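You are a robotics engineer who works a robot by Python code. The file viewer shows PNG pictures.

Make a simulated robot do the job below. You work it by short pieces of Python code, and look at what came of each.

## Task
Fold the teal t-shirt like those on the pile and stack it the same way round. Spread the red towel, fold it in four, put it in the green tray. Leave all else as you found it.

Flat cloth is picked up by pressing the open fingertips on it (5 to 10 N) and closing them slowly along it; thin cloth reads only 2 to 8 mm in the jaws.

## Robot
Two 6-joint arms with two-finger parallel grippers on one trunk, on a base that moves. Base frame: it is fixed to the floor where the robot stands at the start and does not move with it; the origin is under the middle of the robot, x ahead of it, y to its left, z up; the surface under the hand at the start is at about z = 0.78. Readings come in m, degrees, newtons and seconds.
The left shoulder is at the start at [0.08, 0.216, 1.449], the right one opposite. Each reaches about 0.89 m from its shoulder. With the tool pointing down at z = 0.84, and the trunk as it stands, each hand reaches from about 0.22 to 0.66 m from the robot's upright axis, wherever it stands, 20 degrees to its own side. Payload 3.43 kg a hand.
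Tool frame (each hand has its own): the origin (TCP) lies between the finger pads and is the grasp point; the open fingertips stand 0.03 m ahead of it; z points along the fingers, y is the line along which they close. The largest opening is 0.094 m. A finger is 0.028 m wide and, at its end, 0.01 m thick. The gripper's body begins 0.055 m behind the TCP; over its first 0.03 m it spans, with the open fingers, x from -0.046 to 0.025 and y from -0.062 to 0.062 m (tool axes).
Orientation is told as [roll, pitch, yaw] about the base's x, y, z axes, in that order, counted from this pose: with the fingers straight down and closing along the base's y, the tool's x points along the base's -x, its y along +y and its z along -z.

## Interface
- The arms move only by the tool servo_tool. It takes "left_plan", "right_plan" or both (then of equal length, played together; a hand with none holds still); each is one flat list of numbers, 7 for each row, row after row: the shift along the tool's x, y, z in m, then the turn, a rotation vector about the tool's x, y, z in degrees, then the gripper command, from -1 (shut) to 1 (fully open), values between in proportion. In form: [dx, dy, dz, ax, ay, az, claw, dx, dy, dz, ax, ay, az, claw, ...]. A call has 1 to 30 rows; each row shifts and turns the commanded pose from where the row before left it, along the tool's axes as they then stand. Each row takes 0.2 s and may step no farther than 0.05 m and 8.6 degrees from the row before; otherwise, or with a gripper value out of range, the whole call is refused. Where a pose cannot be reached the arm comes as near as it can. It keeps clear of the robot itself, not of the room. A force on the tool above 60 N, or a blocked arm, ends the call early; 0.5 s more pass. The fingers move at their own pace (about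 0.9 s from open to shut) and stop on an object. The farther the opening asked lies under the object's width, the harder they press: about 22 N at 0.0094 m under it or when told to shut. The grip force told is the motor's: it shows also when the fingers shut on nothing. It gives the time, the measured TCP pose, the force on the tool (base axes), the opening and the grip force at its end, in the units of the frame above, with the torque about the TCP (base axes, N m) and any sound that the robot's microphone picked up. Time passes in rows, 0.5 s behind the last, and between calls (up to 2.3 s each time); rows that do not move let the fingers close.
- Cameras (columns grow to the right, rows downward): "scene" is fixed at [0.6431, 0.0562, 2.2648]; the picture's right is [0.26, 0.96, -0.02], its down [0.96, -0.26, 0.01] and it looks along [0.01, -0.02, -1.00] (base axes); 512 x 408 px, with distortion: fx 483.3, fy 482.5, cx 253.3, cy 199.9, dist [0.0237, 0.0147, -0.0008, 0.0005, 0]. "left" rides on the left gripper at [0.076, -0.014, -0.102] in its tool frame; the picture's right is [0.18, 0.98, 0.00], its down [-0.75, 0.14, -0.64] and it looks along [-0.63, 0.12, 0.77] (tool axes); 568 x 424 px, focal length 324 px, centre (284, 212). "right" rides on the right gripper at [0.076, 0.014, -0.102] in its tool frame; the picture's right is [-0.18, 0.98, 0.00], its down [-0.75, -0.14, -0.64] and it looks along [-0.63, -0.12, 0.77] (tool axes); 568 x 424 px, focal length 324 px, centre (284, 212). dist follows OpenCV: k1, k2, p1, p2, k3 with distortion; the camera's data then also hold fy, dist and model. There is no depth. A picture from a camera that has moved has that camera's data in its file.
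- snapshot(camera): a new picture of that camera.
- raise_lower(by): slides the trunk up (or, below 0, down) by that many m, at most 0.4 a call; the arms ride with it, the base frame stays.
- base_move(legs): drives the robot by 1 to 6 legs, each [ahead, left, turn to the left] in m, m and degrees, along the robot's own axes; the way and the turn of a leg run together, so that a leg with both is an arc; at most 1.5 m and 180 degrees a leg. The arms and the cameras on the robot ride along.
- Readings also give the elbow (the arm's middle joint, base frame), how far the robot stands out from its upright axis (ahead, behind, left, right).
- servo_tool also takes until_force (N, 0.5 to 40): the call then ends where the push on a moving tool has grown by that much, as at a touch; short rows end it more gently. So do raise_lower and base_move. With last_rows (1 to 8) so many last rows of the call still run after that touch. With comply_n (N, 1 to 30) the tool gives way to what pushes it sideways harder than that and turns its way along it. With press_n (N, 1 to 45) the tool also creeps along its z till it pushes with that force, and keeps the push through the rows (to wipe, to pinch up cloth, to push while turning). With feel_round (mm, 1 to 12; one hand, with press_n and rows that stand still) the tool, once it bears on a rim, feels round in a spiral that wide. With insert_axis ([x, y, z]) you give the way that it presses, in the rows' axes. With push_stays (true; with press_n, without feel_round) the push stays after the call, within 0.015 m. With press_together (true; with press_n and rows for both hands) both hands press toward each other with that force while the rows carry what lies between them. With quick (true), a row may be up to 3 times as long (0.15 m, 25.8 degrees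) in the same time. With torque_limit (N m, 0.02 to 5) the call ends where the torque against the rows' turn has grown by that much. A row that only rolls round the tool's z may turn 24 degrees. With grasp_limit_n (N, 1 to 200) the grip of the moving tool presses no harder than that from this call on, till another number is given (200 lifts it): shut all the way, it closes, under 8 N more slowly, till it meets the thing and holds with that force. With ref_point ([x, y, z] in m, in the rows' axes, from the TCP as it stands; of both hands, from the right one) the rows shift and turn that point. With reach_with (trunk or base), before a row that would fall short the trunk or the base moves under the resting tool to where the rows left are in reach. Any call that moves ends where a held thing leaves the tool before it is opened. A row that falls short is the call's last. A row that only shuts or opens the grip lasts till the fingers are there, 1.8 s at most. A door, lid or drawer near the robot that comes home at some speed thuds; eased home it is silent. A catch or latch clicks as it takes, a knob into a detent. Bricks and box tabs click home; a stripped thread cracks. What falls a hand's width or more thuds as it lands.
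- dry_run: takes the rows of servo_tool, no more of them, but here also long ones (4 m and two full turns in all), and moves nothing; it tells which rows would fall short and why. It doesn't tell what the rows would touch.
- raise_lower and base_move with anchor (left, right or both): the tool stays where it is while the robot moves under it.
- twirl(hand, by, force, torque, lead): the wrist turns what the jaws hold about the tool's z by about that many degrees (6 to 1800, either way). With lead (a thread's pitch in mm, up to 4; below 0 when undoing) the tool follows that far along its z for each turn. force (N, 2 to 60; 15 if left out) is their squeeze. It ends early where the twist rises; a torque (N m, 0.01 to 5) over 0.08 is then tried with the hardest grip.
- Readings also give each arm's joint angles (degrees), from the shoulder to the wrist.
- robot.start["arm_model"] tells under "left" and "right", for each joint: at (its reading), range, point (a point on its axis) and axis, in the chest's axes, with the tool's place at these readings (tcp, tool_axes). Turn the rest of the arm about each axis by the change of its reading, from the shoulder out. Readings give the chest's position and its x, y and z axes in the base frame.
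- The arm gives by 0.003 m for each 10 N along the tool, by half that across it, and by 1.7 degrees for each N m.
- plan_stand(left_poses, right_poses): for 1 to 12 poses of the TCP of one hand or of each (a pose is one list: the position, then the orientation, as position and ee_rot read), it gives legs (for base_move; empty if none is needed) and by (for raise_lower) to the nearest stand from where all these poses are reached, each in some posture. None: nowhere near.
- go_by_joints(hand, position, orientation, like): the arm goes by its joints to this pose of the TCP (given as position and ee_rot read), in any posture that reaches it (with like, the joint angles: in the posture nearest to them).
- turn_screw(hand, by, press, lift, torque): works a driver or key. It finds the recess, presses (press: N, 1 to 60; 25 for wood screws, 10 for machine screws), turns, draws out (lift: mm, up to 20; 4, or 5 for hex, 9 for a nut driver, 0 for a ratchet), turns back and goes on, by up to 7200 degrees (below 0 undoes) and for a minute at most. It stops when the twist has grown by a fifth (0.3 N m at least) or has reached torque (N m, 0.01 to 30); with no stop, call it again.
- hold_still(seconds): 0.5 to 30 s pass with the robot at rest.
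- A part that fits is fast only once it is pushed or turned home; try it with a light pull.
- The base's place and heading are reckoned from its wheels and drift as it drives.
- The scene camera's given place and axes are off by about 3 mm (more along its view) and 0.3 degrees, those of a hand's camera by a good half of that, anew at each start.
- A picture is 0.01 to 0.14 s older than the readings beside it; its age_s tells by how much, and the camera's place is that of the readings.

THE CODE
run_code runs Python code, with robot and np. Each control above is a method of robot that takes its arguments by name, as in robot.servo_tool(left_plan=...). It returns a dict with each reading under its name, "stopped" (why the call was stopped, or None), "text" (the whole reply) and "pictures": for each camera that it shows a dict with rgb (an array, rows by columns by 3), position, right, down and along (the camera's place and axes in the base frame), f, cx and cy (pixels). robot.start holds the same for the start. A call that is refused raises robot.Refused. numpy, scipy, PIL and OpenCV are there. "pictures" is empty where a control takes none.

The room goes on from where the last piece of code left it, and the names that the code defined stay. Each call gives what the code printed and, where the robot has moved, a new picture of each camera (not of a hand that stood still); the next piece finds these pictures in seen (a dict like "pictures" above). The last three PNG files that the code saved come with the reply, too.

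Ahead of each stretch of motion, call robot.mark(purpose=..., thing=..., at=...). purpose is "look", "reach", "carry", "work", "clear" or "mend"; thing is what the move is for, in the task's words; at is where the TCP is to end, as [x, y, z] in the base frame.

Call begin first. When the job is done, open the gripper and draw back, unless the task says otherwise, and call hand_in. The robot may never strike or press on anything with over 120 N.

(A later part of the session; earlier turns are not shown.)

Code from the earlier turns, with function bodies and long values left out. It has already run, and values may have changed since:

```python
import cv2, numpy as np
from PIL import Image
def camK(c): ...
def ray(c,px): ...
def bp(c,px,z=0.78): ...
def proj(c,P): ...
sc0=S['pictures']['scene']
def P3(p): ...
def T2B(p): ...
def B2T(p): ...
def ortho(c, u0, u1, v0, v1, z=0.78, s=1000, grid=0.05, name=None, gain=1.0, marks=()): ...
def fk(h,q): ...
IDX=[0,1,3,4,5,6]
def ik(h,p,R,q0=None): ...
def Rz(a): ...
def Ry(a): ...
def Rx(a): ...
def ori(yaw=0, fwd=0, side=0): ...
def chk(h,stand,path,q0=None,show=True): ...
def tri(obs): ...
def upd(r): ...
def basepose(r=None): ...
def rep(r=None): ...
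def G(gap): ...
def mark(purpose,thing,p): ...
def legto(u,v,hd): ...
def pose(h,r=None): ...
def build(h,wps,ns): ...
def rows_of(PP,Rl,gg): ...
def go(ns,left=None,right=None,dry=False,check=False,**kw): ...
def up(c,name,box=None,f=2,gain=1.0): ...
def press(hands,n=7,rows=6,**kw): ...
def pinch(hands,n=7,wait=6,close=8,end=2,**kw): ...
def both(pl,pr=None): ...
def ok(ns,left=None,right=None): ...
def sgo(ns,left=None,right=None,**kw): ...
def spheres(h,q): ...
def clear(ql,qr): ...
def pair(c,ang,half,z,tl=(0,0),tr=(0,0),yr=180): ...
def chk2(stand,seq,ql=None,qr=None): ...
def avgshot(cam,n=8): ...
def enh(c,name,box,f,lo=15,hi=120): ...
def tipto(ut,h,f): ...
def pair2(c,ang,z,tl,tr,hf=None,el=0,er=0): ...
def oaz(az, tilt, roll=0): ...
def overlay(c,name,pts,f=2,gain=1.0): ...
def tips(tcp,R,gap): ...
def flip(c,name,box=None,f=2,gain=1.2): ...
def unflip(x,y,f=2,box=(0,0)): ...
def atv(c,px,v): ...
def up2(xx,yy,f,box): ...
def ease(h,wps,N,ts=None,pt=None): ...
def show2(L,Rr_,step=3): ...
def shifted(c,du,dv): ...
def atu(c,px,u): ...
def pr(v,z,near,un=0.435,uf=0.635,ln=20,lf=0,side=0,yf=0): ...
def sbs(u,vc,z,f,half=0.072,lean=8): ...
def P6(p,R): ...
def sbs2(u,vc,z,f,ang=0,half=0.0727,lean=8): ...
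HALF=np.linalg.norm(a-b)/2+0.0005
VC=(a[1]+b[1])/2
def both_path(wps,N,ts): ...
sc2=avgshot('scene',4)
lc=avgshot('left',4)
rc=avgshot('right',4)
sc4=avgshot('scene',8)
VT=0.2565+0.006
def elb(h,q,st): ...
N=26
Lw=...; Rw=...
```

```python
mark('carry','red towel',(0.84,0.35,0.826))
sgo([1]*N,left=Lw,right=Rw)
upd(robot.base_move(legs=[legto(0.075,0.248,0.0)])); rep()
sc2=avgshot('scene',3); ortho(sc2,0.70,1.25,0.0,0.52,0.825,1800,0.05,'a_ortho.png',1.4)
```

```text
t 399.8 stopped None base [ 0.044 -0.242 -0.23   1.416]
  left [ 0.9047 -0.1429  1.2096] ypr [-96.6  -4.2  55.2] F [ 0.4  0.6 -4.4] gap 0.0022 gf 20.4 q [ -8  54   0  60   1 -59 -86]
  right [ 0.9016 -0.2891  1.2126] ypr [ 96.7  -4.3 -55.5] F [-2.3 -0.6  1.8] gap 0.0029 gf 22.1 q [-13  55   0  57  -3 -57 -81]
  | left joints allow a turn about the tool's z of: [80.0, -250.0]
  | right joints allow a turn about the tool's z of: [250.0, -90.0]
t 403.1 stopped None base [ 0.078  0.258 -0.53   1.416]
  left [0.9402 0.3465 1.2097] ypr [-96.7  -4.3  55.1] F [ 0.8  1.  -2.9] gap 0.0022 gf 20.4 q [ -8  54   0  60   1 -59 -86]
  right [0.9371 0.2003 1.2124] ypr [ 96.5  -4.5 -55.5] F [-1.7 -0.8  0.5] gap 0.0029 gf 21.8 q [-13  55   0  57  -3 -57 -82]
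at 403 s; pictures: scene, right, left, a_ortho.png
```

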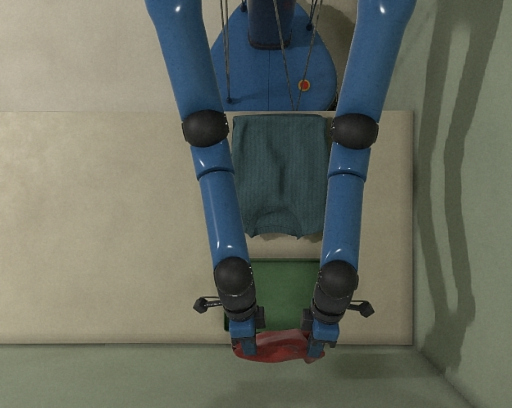

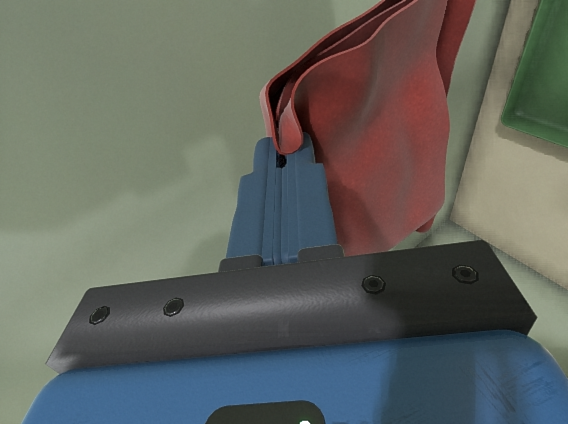

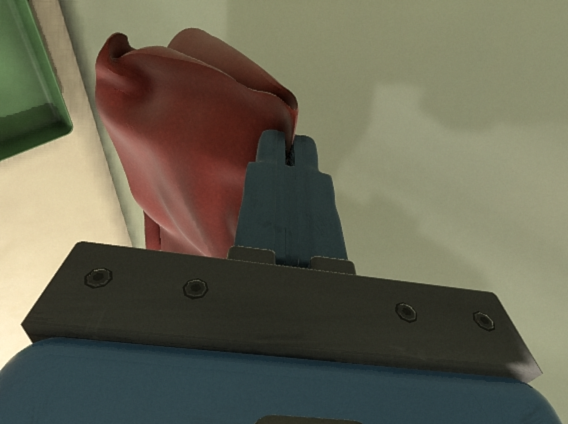

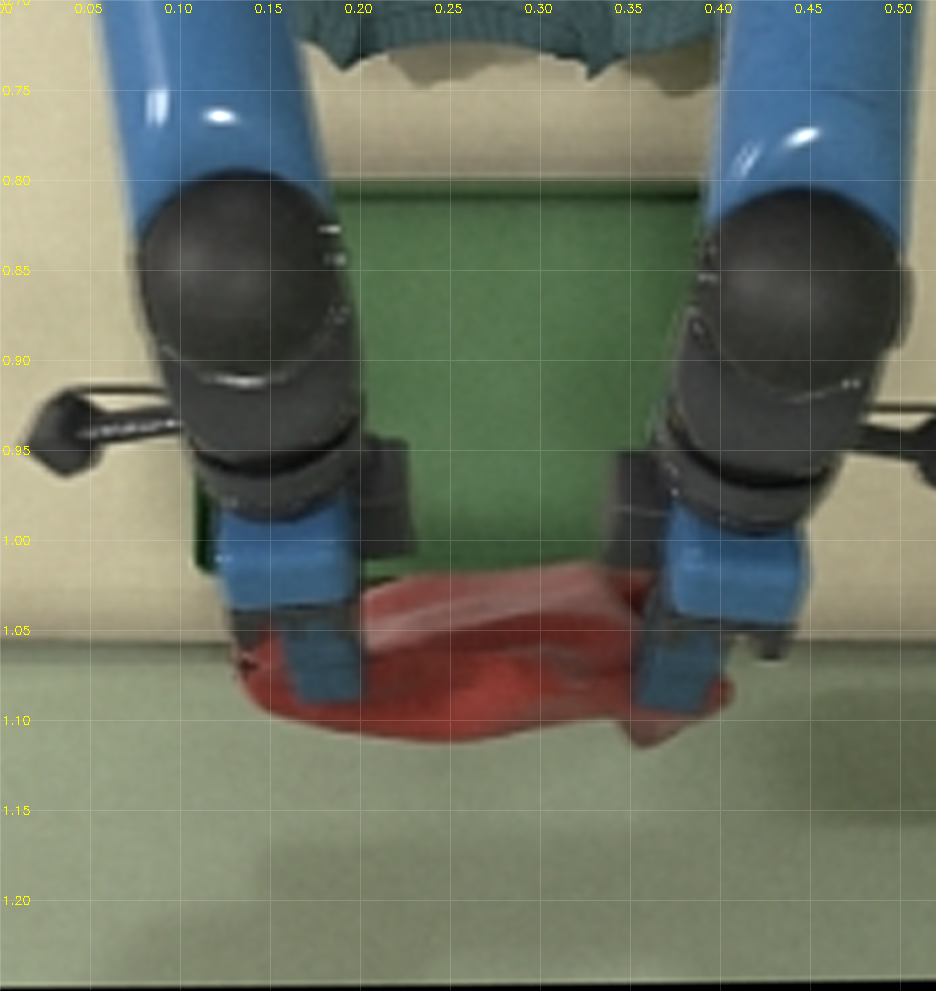

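```python
lc=avgshot('left',2); rc=avgshot('right',2); sc2=avgshot('scene',2)
up(lc,'a_left.png',(0,0,320,280),3,1.5); up(rc,'a_right.png',(250,0,568,280),3,1.3)
print('kink',[B2T(v) if i==0 else v for i,v in enumerate(tri([(lc,(115,35)),(rc,(428,230))]))])
for z in (0.82,0.825,0.83):
    print(z,'L',B2T(bp(lc,[(73,128),(20,0),(0,159)],z)).round(3).tolist(),'R',B2T(bp(rc,[(499,122),(541,0),(567,146)],z)).round(3).tolist())
pL,RL=pose('left'); pR,RR=pose('right')
for p,R in ((pL,RL),(pR,RR)):
    t_=p+R@[0,0,0.03]; px=proj(sc2,T2B(t_)); print(t_.round(3),B2T(bp(sc2,px,0.825)).round(3))
for nm,c_,px in [('far end',lc,(185,30)),('kink',lc,(110,40)),('kink2',lc,(97,75))]:
    print(nm,[atv(c_,px,v).round(3).tolist() for v in (0.33,0.35,0.37)])
for nm,px in [('a',(445,100)),('b',(440,200)),('c',(470,20))]:
    print(nm,[atv(rc,px,v).round(3).tolist() for v in (0.18,0.22,0.28,0.33)])
```

```text
kink [array([0.95439253, 0.36069065, 1.07897027]), [np.float64(13.4), np.float64(7.6)]]
0.82 L [[1.028, 0.13, 0.82], [1.02, 0.289, 0.82], [0.934, 0.125, 0.82]] R [[1.023, 0.414, 0.82], [1.025, 0.266, 0.82], [0.94, 0.414, 0.82]]
0.825 L [[1.026, 0.133, 0.825], [1.018, 0.291, 0.825], [0.933, 0.128, 0.825]] R [[1.021, 0.411, 0.825], [1.023, 0.264, 0.825], [0.939, 0.41, 0.825]]
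0.83 L [[1.024, 0.137, 0.83], [1.016, 0.293, 0.83], [0.932, 0.132, 0.83]] R [[1.019, 0.407, 0.83], [1.021, 0.262, 0.83], [0.938, 0.407, 0.83]]
[0.964 0.342 1.193] [[1.087 0.383 0.825]]
[0.962 0.204 1.195] [[1.085 0.198 0.825]]
far end [[1.051, 0.33, 1.031], [1.016, 0.35, 1.071], [0.981, 0.37, 1.111]]
kink [[0.991, 0.33, 1.022], [0.967, 0.35, 1.063], [0.943, 0.37, 1.105]]
kink2 [[0.957, 0.33, 1.059], [0.939, 0.35, 1.094], [0.921, 0.37, 1.129]]
a [[0.909, 0.18, 1.159], [0.944, 0.22, 1.1], [0.996, 0.28, 1.012], [1.039, 0.33, 0.938]]
b [[0.883, 0.18, 1.197], [0.901, 0.22, 1.162], [0.928, 0.28, 1.11], [0.95, 0.33, 1.066]]
c [[0.94, 0.18, 1.099], [0.994, 0.22, 1.003], [1.075, 0.28, 0.858], [1.143, 0.33, 0.738]]
at 403 s; pictures: a_left.png, a_right.png
```

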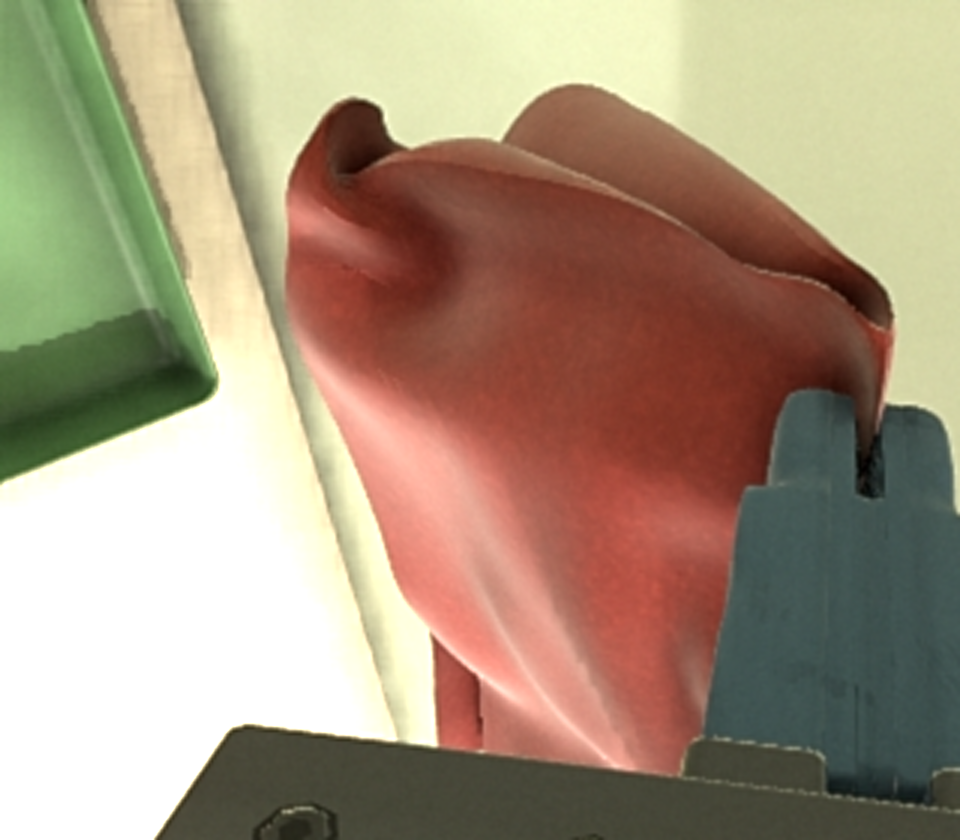

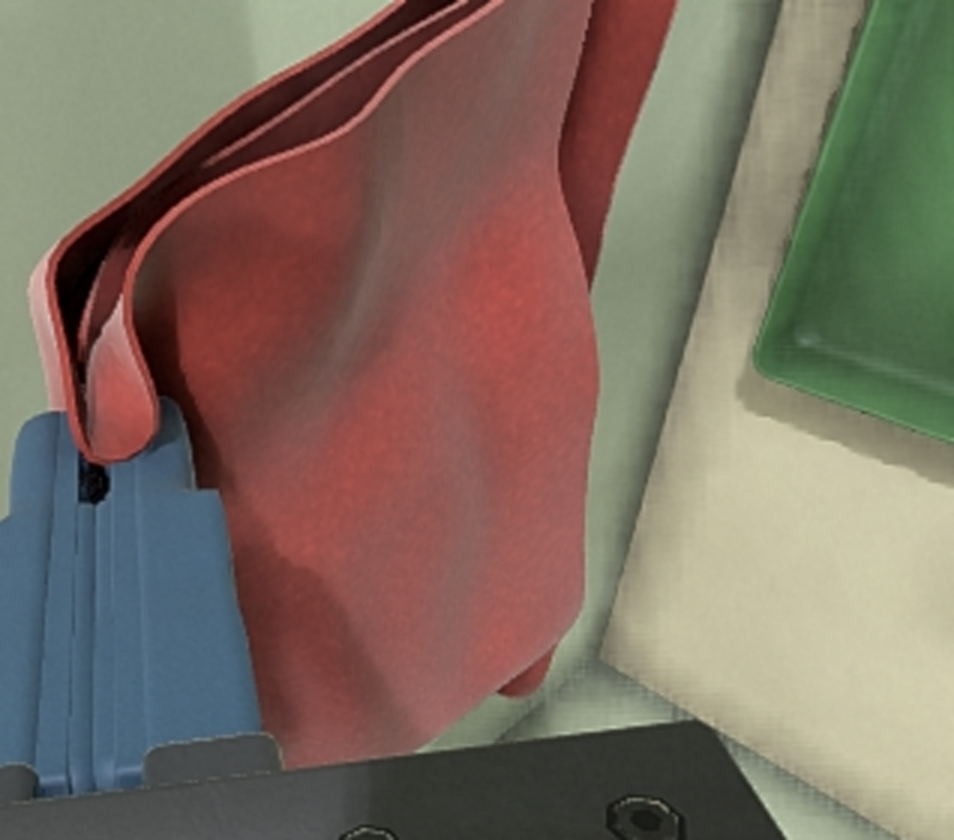

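```python
VT=0.277
N=4
Lw,Rw=both_path([(0.996,VT,1.196,58,0)],N,[1])
show2(Lw,Rw)
mark('carry','red towel',(0.84,0.35,0.83))
sgo([1]*N,left=Lw,right=Rw)
upd(robot.raise_lower(by=-0.266)); rep()
sc2=avgshot('scene',3); ortho(sc2,0.70,1.12,0.04,0.48,0.825,2300,0.05,'a_ortho.png',1.4)
```

```text
0 [0.945 0.347 1.21 ] [ -8  55  57   1 -57 -86]  [0.943 0.201 1.212] [-12  57  54  -2 -55 -82]  clr 0.074
3 [0.972 0.351 1.211] [ -8  60  46   1 -48 -87]  [0.972 0.203 1.211] [-12  63  40  -3 -44 -82]  clr 0.077
3 [0.972 0.351 1.211] [ -8  60  46   1 -48 -87]  [0.972 0.203 1.211] [-12  63  40  -3 -44 -82]  clr 0.077
t 405.0 stopped None base [ 0.078  0.258 -0.43   1.416]
  left [0.9728 0.3544 1.2106] ypr [-97.   -4.3  58. ] F [ 1.3  0.5 -3.8] gap 0.0022 gf 20.5 q [ -7  59   0  48   2 -49 -87]
  right [0.9725 0.205  1.2105] ypr [ 96.8  -4.  -58.3] F [-3.2  0.2  0.8] gap 0.0029 gf 22.3 q [-12  62   0  41  -3 -45 -81]
  | left joints allow a turn about the tool's z of: [80.0, -260.0]
  | right joints allow a turn about the tool's z of: [250.0, -90.0]
t 408.9 stopped None base [ 0.078  0.258 -0.43   1.15 ]
  left [0.9727 0.3543 0.9455] ypr [-97.   -4.3  58.1] F [ 2.1  0.5 -3. ] gap 0.0022 gf 19.8 q [ -7  59   0  48   2 -49 -87]
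  right [0.9724 0.2047 0.9459] ypr [ 96.8  -4.  -58.4] F [-1.2  0.1  1.4] gap 0.0029 gf 22.2 q [-12  62   0  41  -3 -45 -81]
at 409 s; pictures: scene, right, left, a_ortho.png
```

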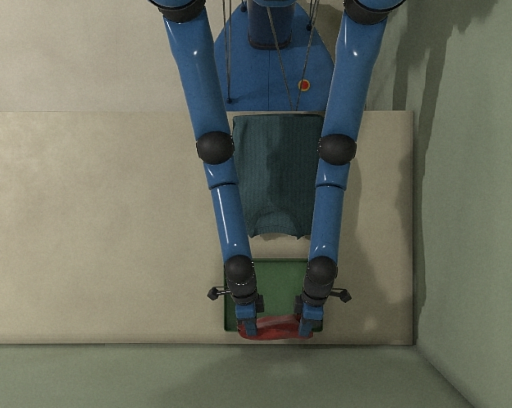

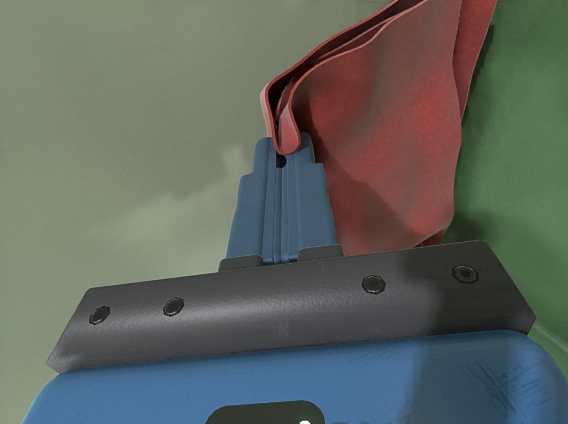

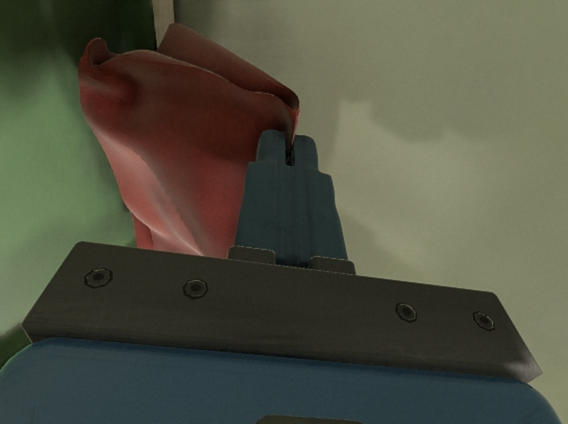

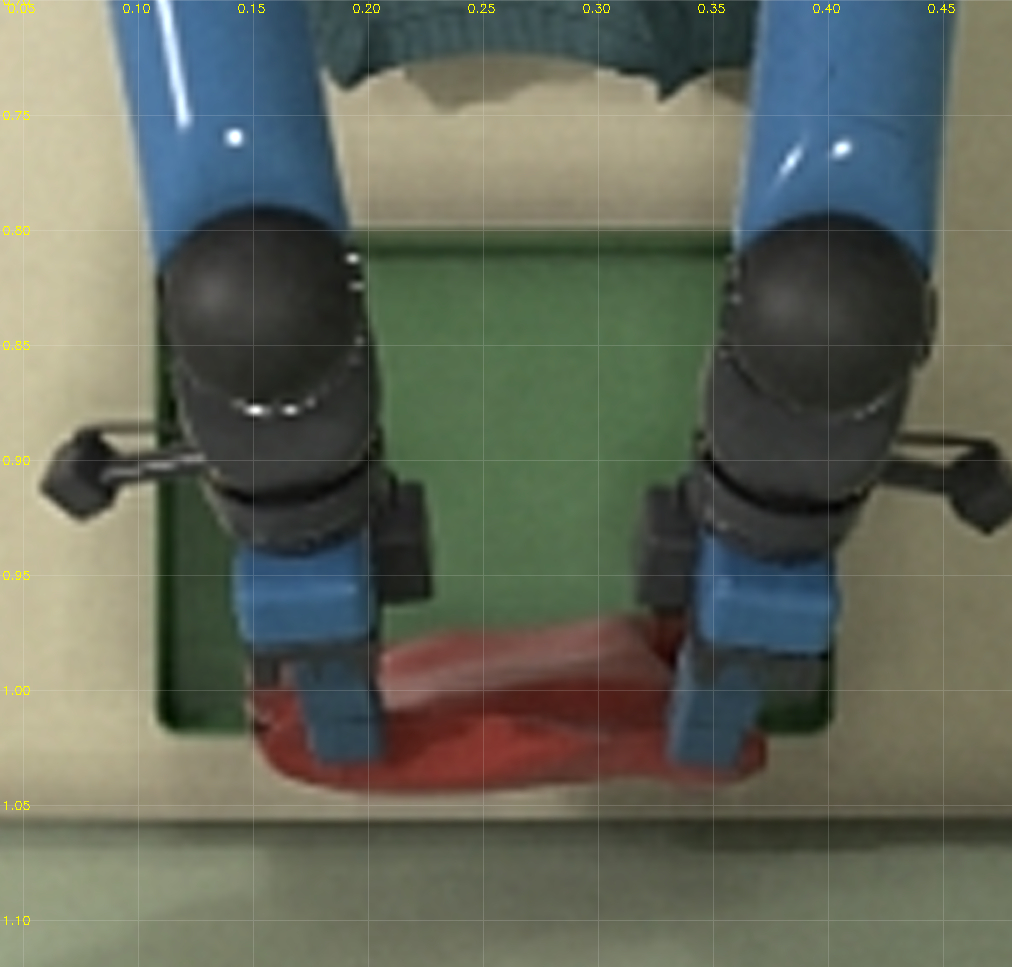

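```python
N=18
Lw,Rw=both_path([(0.991,VT,0.899,58,0),(0.943,VT,0.878,54,0),(0.893,VT,0.848,42,0),(0.858,VT,0.808,24,0)],N,[0.17,0.41,0.70,1])
show2(Lw,Rw)
mark('carry','red towel',Lw[-1][0])
sgo([1]*N,left=Lw,right=Rw)
sc2=avgshot('scene',4); ortho(sc2,0.74,1.06,0.07,0.44,0.80,2800,0.05,'a_ortho.png',1.5)
```

```text
0 [0.973 0.354 0.94 ] [ -8  60  46   2 -47 -87]  [0.972 0.204 0.941] [-12  63  39  -3 -44 -82]  clr 0.077
3 [0.969 0.352 0.92 ] [ -8  58  45   1 -45 -87]  [0.969 0.203 0.92 ] [-12  61  39  -3 -42 -82]  clr 0.077
6 [0.939 0.351 0.901] [ -8  51  57   1 -52 -86]  [0.939 0.203 0.901] [-13  54  52  -3 -50 -81]  clr 0.077
9 [0.89  0.351 0.879] [ -9  46  68   1 -67 -84]  [0.89  0.203 0.879] [-13  48  64  -1 -65 -81]  clr 0.077
12 [0.862 0.351 0.856] [ -9  46  68   3 -78 -83]  [0.862 0.203 0.856] [-13  48  64   1 -76 -80]  clr 0.077
15 [0.85  0.351 0.84 ] [ -8  49  63   4 -84 -83]  [0.85  0.203 0.84 ] [-13  51  59   2 -81 -79]  clr 0.077
17 [0.847 0.351 0.833] [ -8  50  60   4 -85 -82]  [0.847 0.203 0.833] [-13  52  56   3 -83 -79]  clr 0.077
t 413.8 stopped None base [ 0.078  0.258 -0.43   1.15 ]
  left [0.8466 0.3509 0.8323] ypr [-93.1  -7.7  24.6] F [-1.   0.2 -3.3] gap 0.0022 gf 20.3 q [ -8  49   0  62   5 -85 -82]
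  right [0.8466 0.2021 0.8329] ypr [ 93.1  -7.5 -23.9] F [-2.   1.3  2.3] gap 0.0026 gf 22.3 q [-13  52   0  56   3 -83 -79]
  | left joints allow a turn about the tool's z of: [90.0, -250.0]
  | right joints allow a turn about the tool's z of: [250.0, -90.0]
at 414 s; pictures: scene, right, left, a_ortho.png
```

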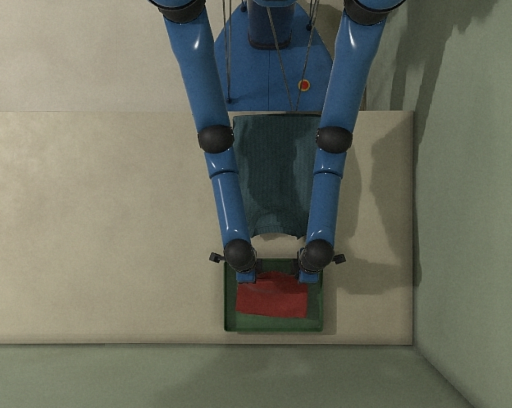

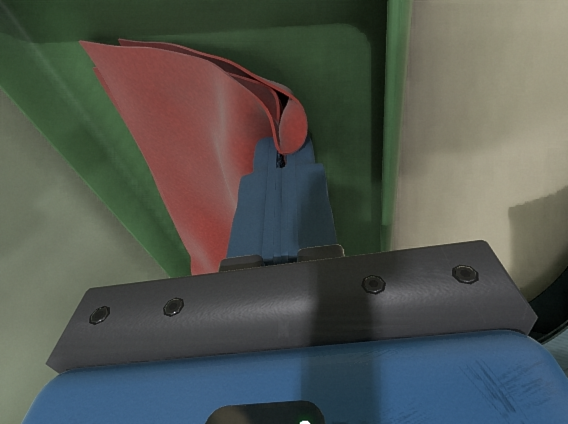

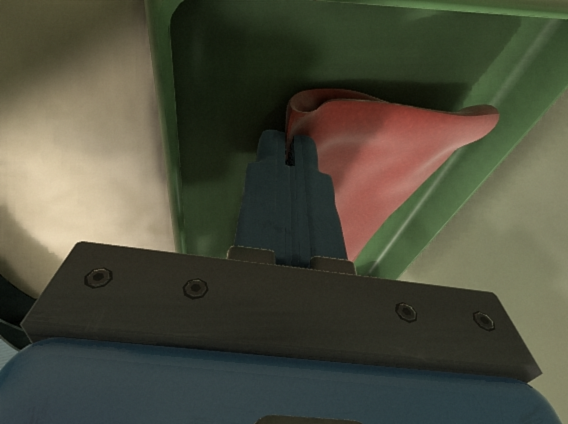

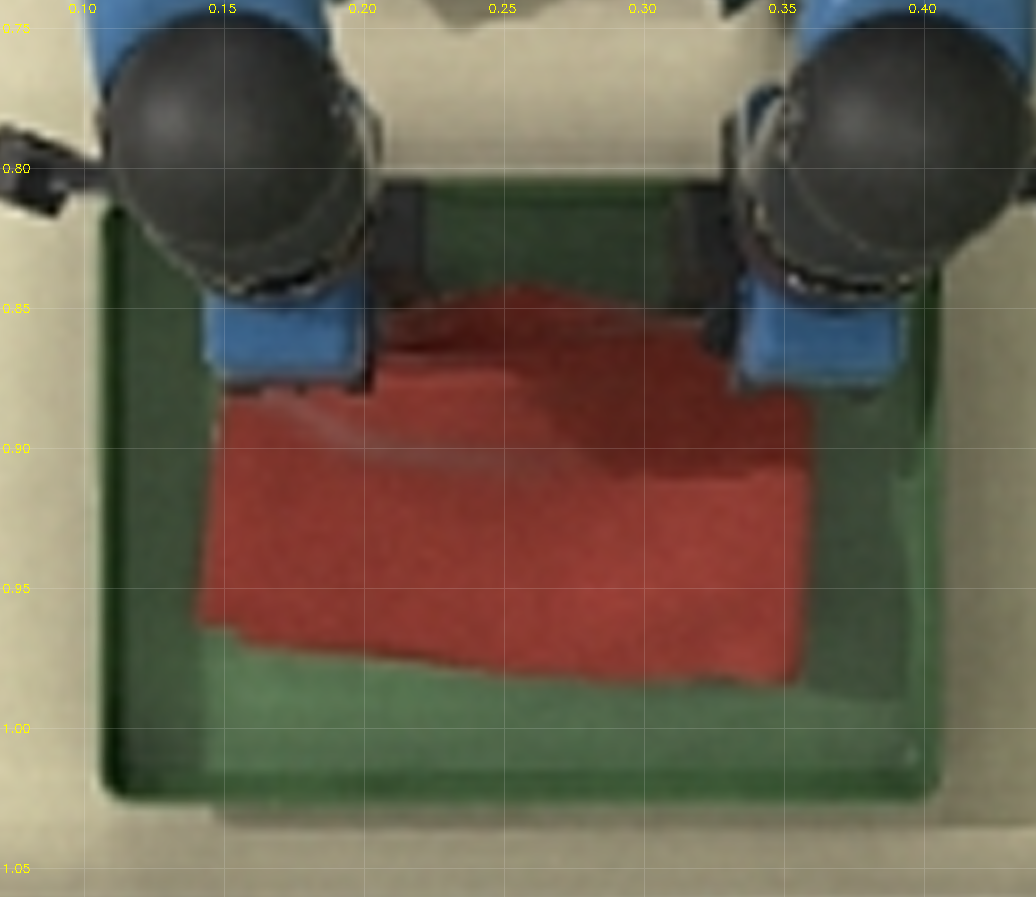

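```python
lc=avgshot('left',6); rc=avgshot('right',6); sc2=avgshot('scene',8)
def gam(c,name,box,f,top=160,g=0.7):
    im=c['rgb'][box[1]:box[3],box[0]:box[2]].astype(np.float32)
    im=255*(cv2.resize(im,None,fx=f,fy=f,interpolation=cv2.INTER_CUBIC)/top).clip(0,1)**g
    Image.fromarray(im.astype(np.uint8)).save(name)
gam(lc,'a_left.png',(260,40,540,270),4); gam(rc,'a_right.png',(50,10,330,280),4,200)
scs=shifted(sc2,-0.001,0.010)
px=proj(sc2,T2B(np.array([0.983,0.354,0.80])))[0]
for q in [(497,112),(493,107),(490,130)]:
    X,e=tri([(scs,px),(lc,q)]); print(B2T(X).round(3),e)
px=proj(sc2,T2B(np.array([0.963,0.141,0.80])))[0]
X,e=tri([(scs,px),(rc,(80,41))]); print(B2T(X).round(3),e)
for z in (0.786,0.795): print(B2T(bp(rc,[(80,41),(119,39),(95,67)],z)).round(3).tolist())
```

```text
[0.98  0.365 0.814] [np.float64(0.8), np.float64(5.0)]
[0.981 0.365 0.809] [np.float64(0.8), np.float64(4.9)]
[0.976 0.361 0.82 ] [np.float64(0.5), np.float64(3.3)]
[0.962 0.153 0.796] [np.float64(0.8), np.float64(6.1)]
[[0.975, 0.159, 0.786], [0.946, 0.159, 0.786], [0.976, 0.173, 0.786]]
[[0.962, 0.155, 0.795], [0.936, 0.155, 0.795], [0.963, 0.168, 0.795]]
at 414 s; pictures: a_left.png, a_right.png
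```

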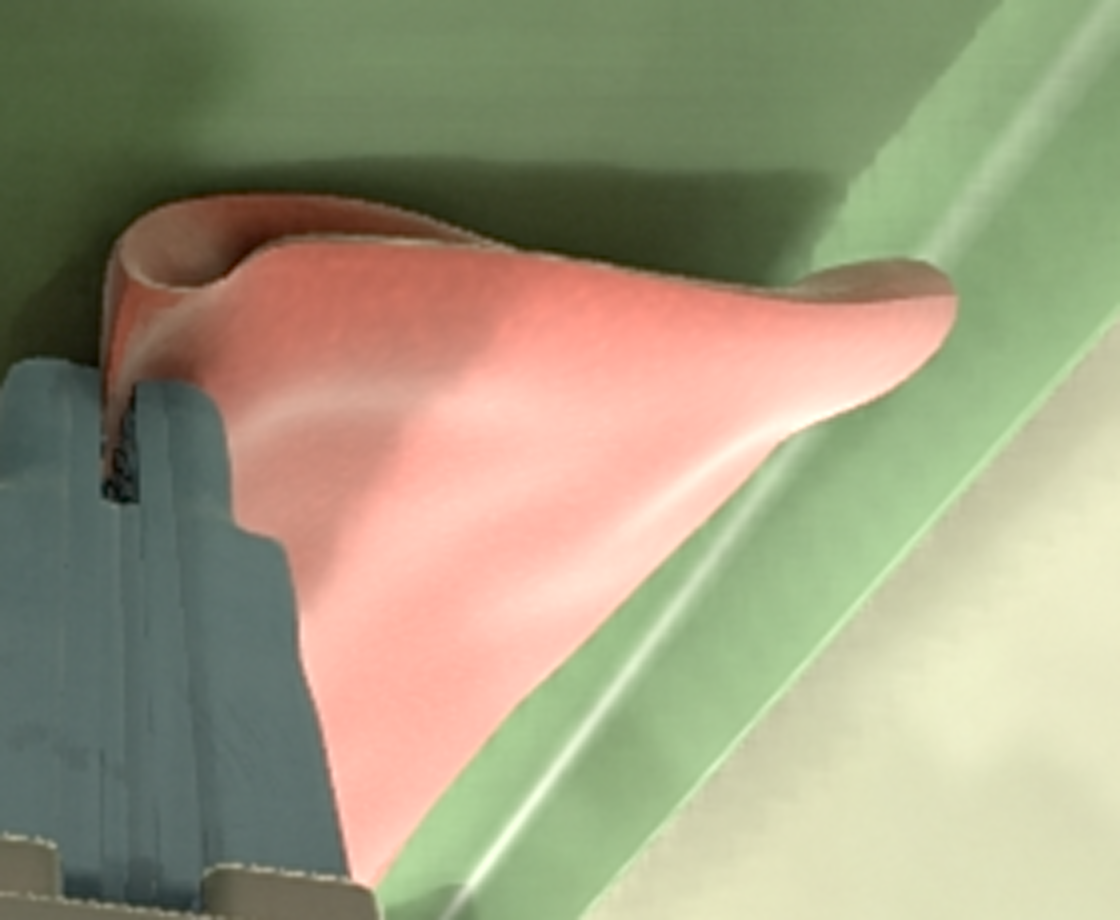

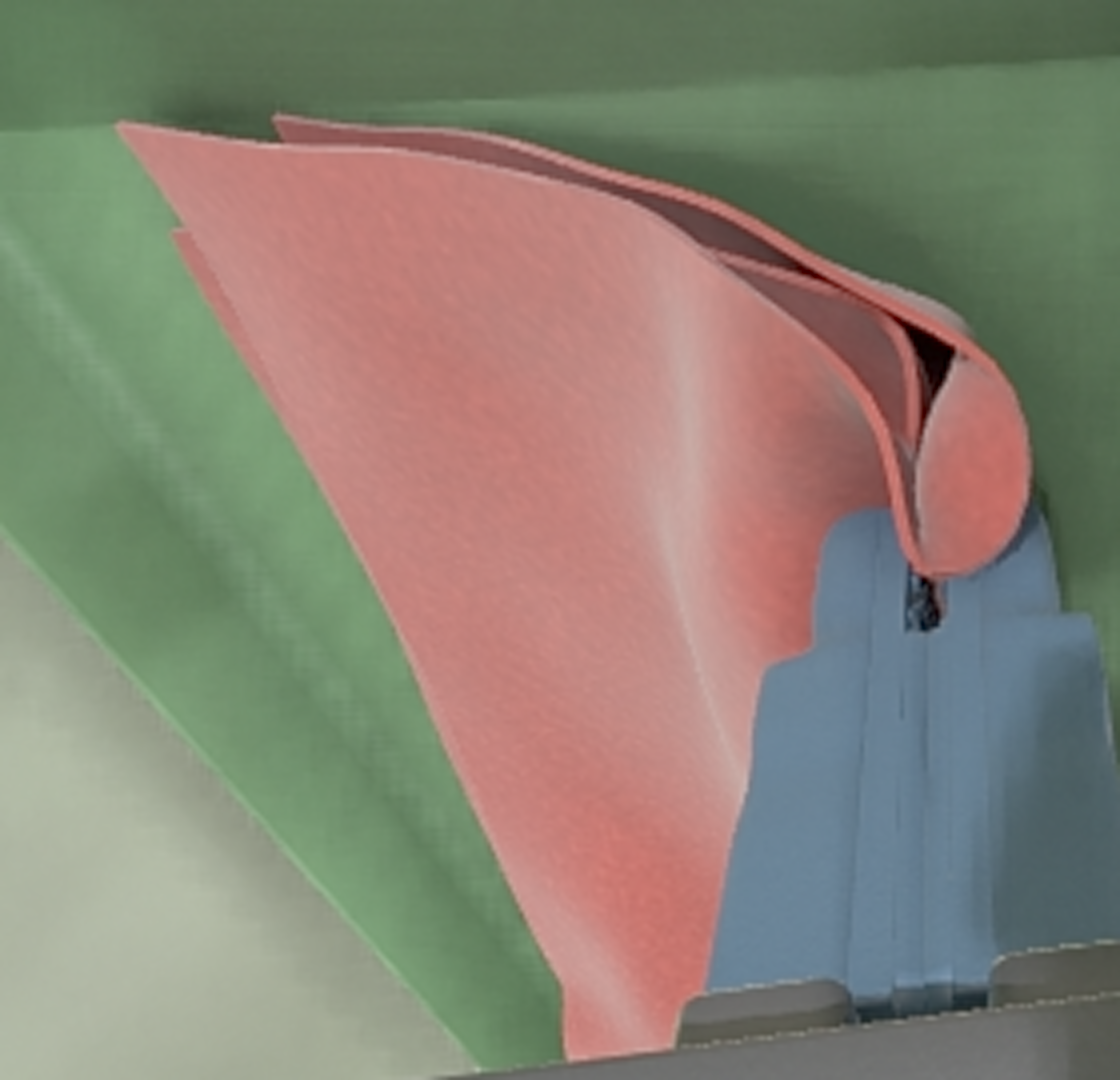

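```python
def W(u,z,f,gap):
    l_,r_=sbs2(u,VT,z,f,0,HALF); return (*l_,gap),(*r_,gap)
mark('clear','red towel',(0.83,0.35,0.90))
w=[W(0.856,0.801,22,0.0),W(0.853,0.802,22,0.026),W(0.853,0.803,22,0.027),W(0.835,0.865,22,0.028)]
sgo([2,3,1,4],left=[x_[0] for x_ in w],right=[x_[1] for x_ in w])
sc2=avgshot('scene',4); ortho(sc2,0.74,1.06,0.07,0.44,0.80,2800,0.05,'a_ortho.png',1.5)
```

```text
t 416.6 stopped None base [ 0.078  0.258 -0.43   1.15 ]
  left [0.8255 0.3511 0.8901] ypr [-92.8  -7.3  21.9] F [-0.1  1.4 -2. ] gap 0.0291 gf 0.0 q [ -8  50   0  70   4 -98 -81]
  right [0.8244 0.2026 0.8904] ypr [ 93.4  -7.2 -22.2] F [1.  1.5 0.1] gap 0.0287 gf 0.0 q [-13  52   0  67   3 -96 -78]
  | left joints allow a turn about the tool's z of: [90.0, -250.0]
  | right joints allow a turn about the tool's z of: [250.0, -90.0]
at 417 s; pictures: scene, right, left, a_ortho.png
```

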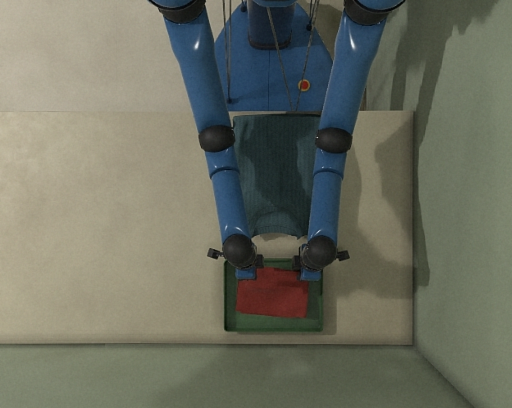

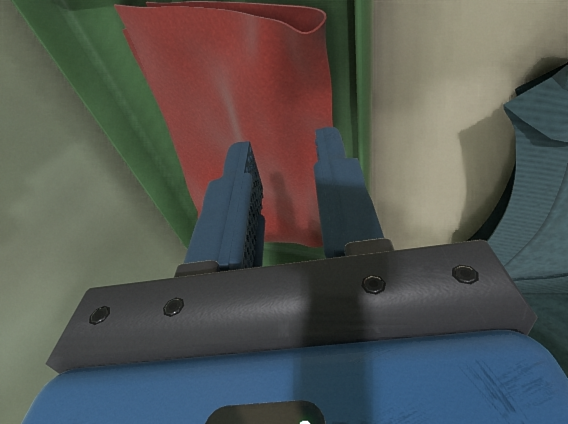

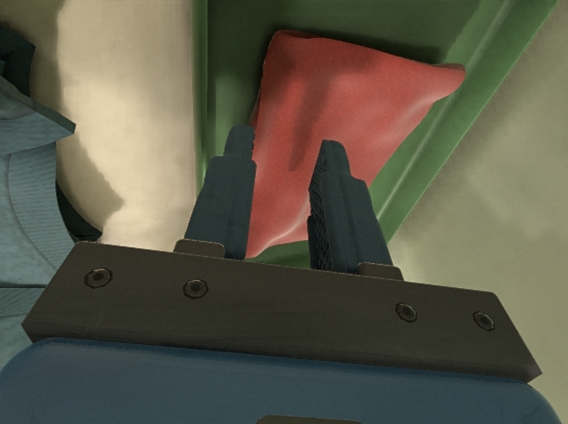

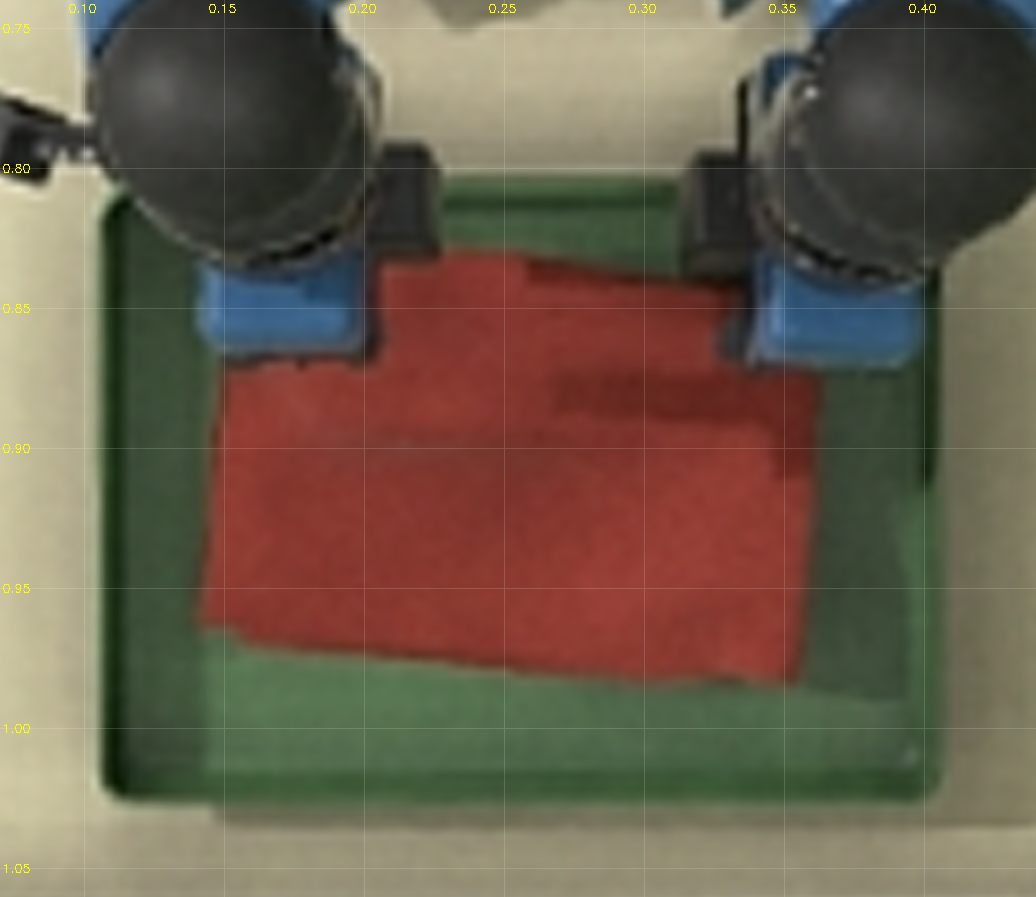

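```python
mark('clear','red towel',(0.56,0.47,1.12))
upd(robot.raise_lower(by=0.30))
N=12
Lw=ease('left',[((0.58,0.465,1.12),ori(-90,32),0.09)],N)
Rw=ease('right',[((0.58,0.04,1.12),ori(90,32),0.09)],N)
show2(Lw,Rw,4)
sgo([1]*N,left=Lw,right=Rw)
scF=avgshot('scene',10)
a_=ortho(scF,0.33,1.08,0.02,0.52,0.825,1300,0.05,None,1.5); b_=ortho(sc0,0.33,1.08,0.02,0.52,0.825,1300,0.05,None,1.5)
Image.fromarray(np.hstack([b_,a_])).save('a_cmp.png')
up(scF,'a_scene.png',None,2,1.2)
```

```text
0 [0.817 0.355 1.187] [ -8  49  73   4 -99 -81]  [0.817 0.197 1.187] [-13  50  69   3 -97 -79]  clr 0.085
4 [0.735 0.393 1.164] [  -7   33   98    2 -105  -83]  [0.735 0.143 1.164] [ -10   34   97    1 -104  -81]  clr 0.171
8 [0.618 0.447 1.131] [  -3   12  125   -1 -106  -87]  [0.618 0.065 1.131] [  -3   12  124    0 -106  -87]  clr 0.293
11 [0.58  0.465 1.12 ] [  -1    4  132   -1 -104  -89]  [0.58 0.04 1.12] [   0    5  131    0 -104  -90]  clr 0.320
t 424.0 stopped None base [ 0.078  0.258 -0.43   1.451]
  left [0.5796 0.4658 1.1207] ypr [-90.1   0.   32.3] F [-0.1 -0.9 -2.2] gap 0.0911 gf 0.0 q [   0    4    0  132    0 -104  -89]
  right [0.5788 0.0406 1.1196] ypr [ 90.2  -0.3 -32.2] F [-2.8  1.5  0.8] gap 0.0909 gf 0.1 q [   0    4    0  132    0 -104  -90]
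  | left joints allow a turn about the tool's z of: [80.0, -260.0]
  | right joints allow a turn about the tool's z of: [260.0, -80.0]
at 424 s; pictures: scene, right, left, a_cmp.png, a_scene.png
```

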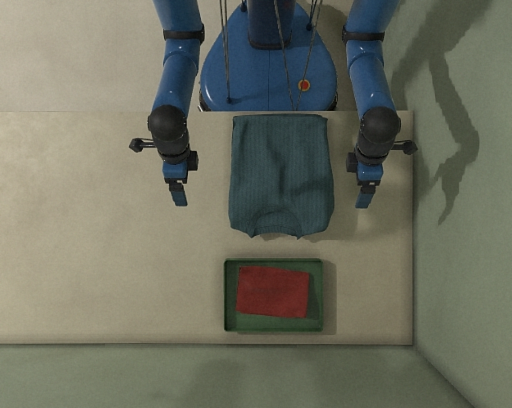

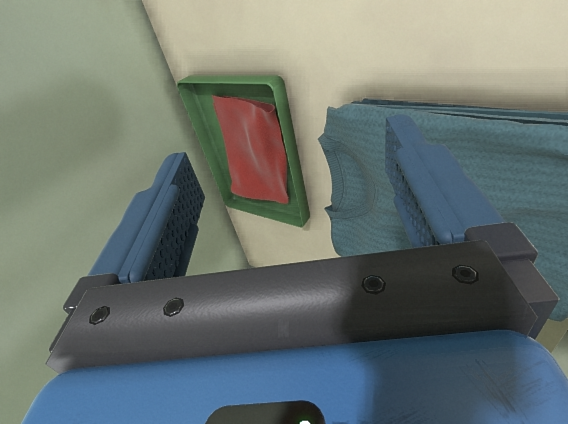

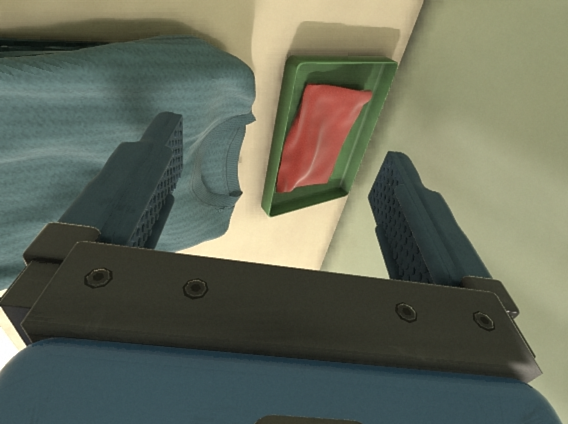

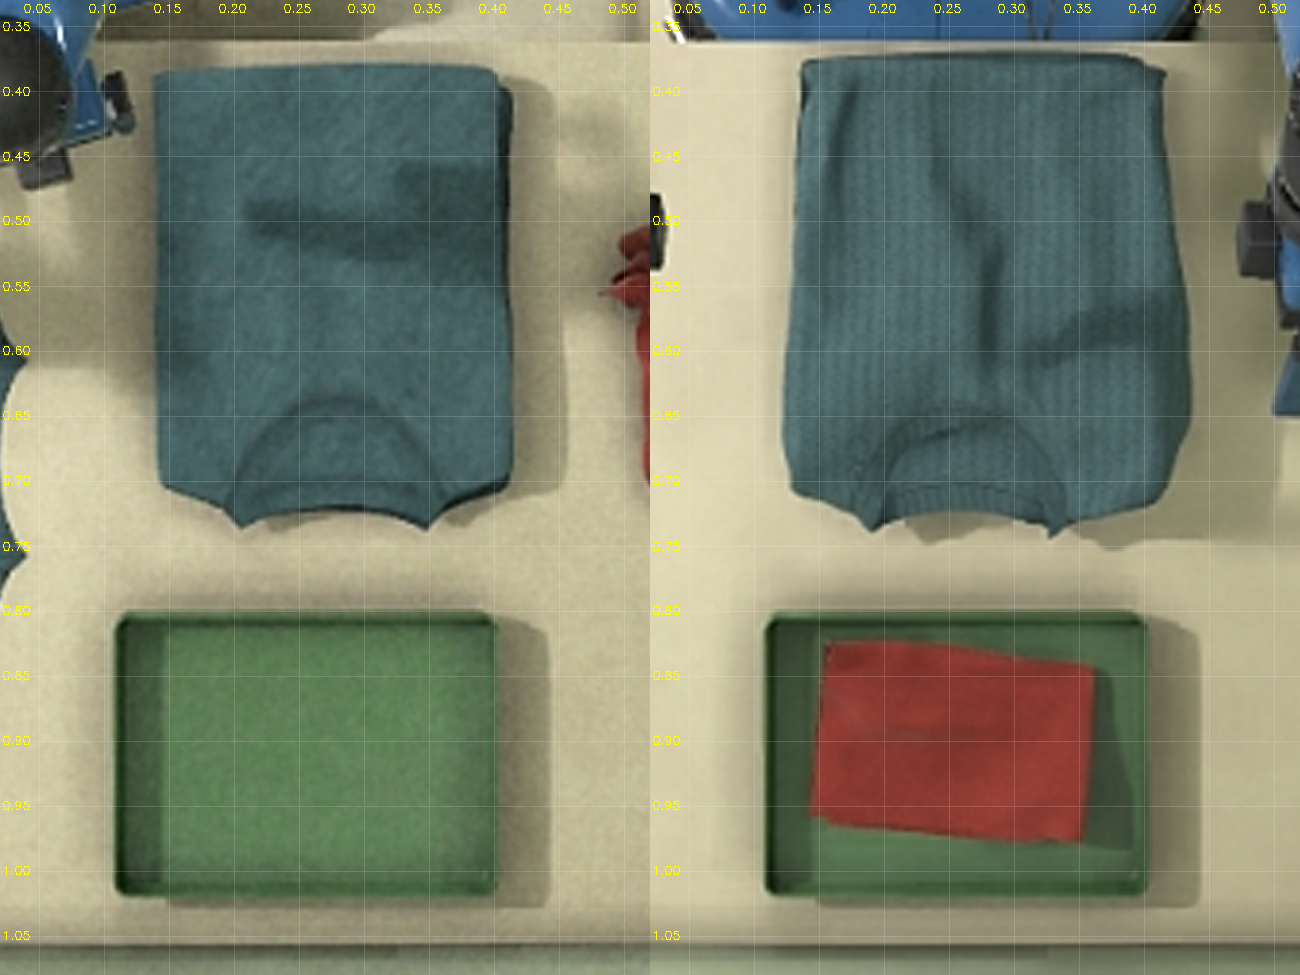

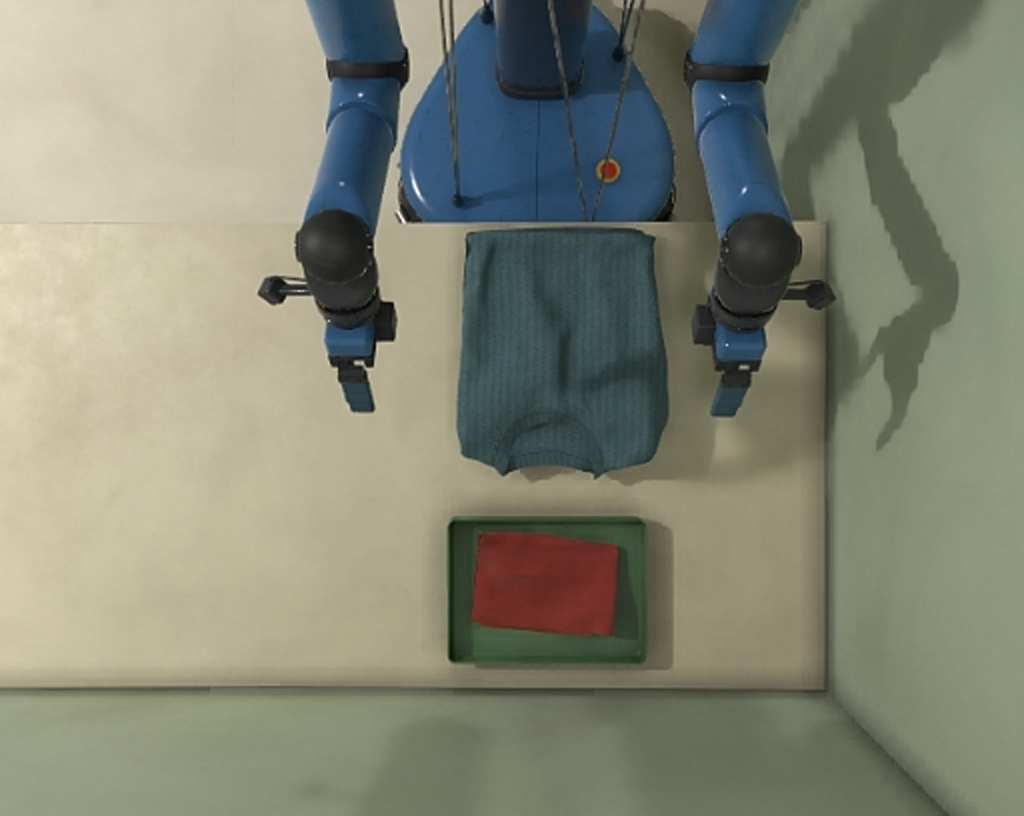

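```python
lc=avgshot('left',6); rc=avgshot('right',6)
up(lc,'a_left.png',(250,45,410,225),6,1.2); up(rc,'a_right.png',(170,65,320,235),6,1.2)
scs=shifted(scF,-0.001,0.010)
px=proj(scF,T2B(np.array([0.976,0.352,0.825])))[0]
for q in [(372,92),(371,97)]:
    X,e=tri([(scs,px),(lc,q)]); print(B2T(X).round(3),e)
px=proj(scF,T2B(np.array([1.018,0.403,0.825])))[0]
X,e=tri([(scs,px),(lc,(397,62))]); print('rim',B2T(X).round(3),e)
```

```text
[0.979 0.365 0.816] [np.float64(1.0), np.float64(1.8)]
[0.975 0.362 0.823] [np.float64(0.1), np.float64(0.3)]
rim [1.021 0.416 0.812] [np.float64(0.5), np.float64(1.0)]
at 424 s; pictures: a_left.png, a_right.png
```

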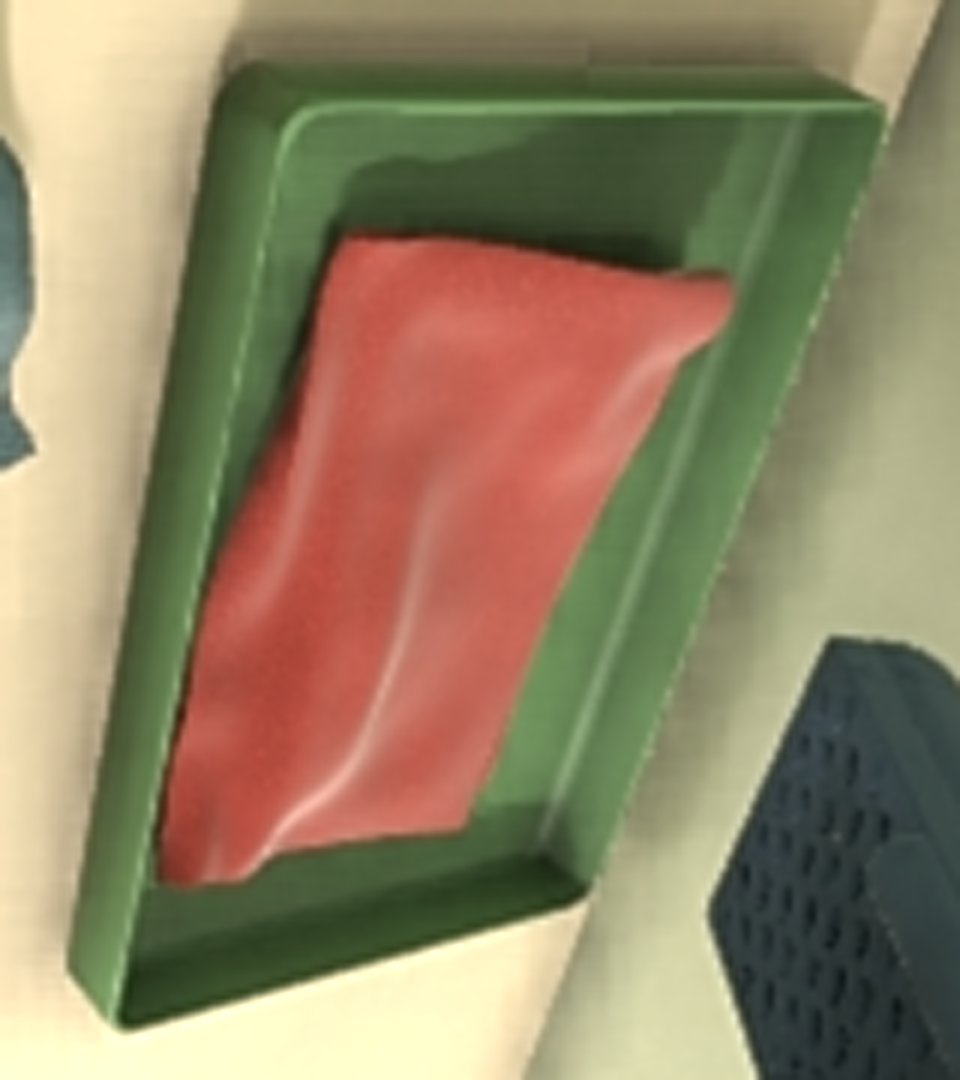

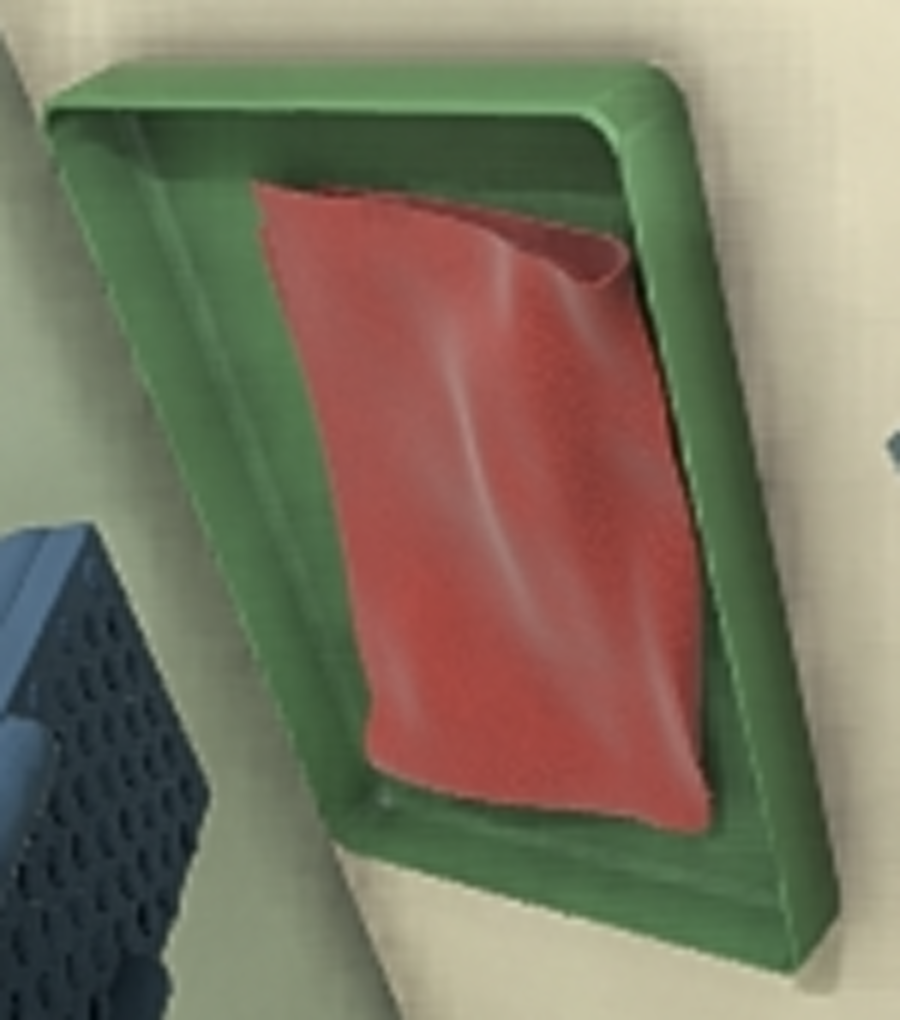

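Request:
hand_in()

```text
Handed in.
```

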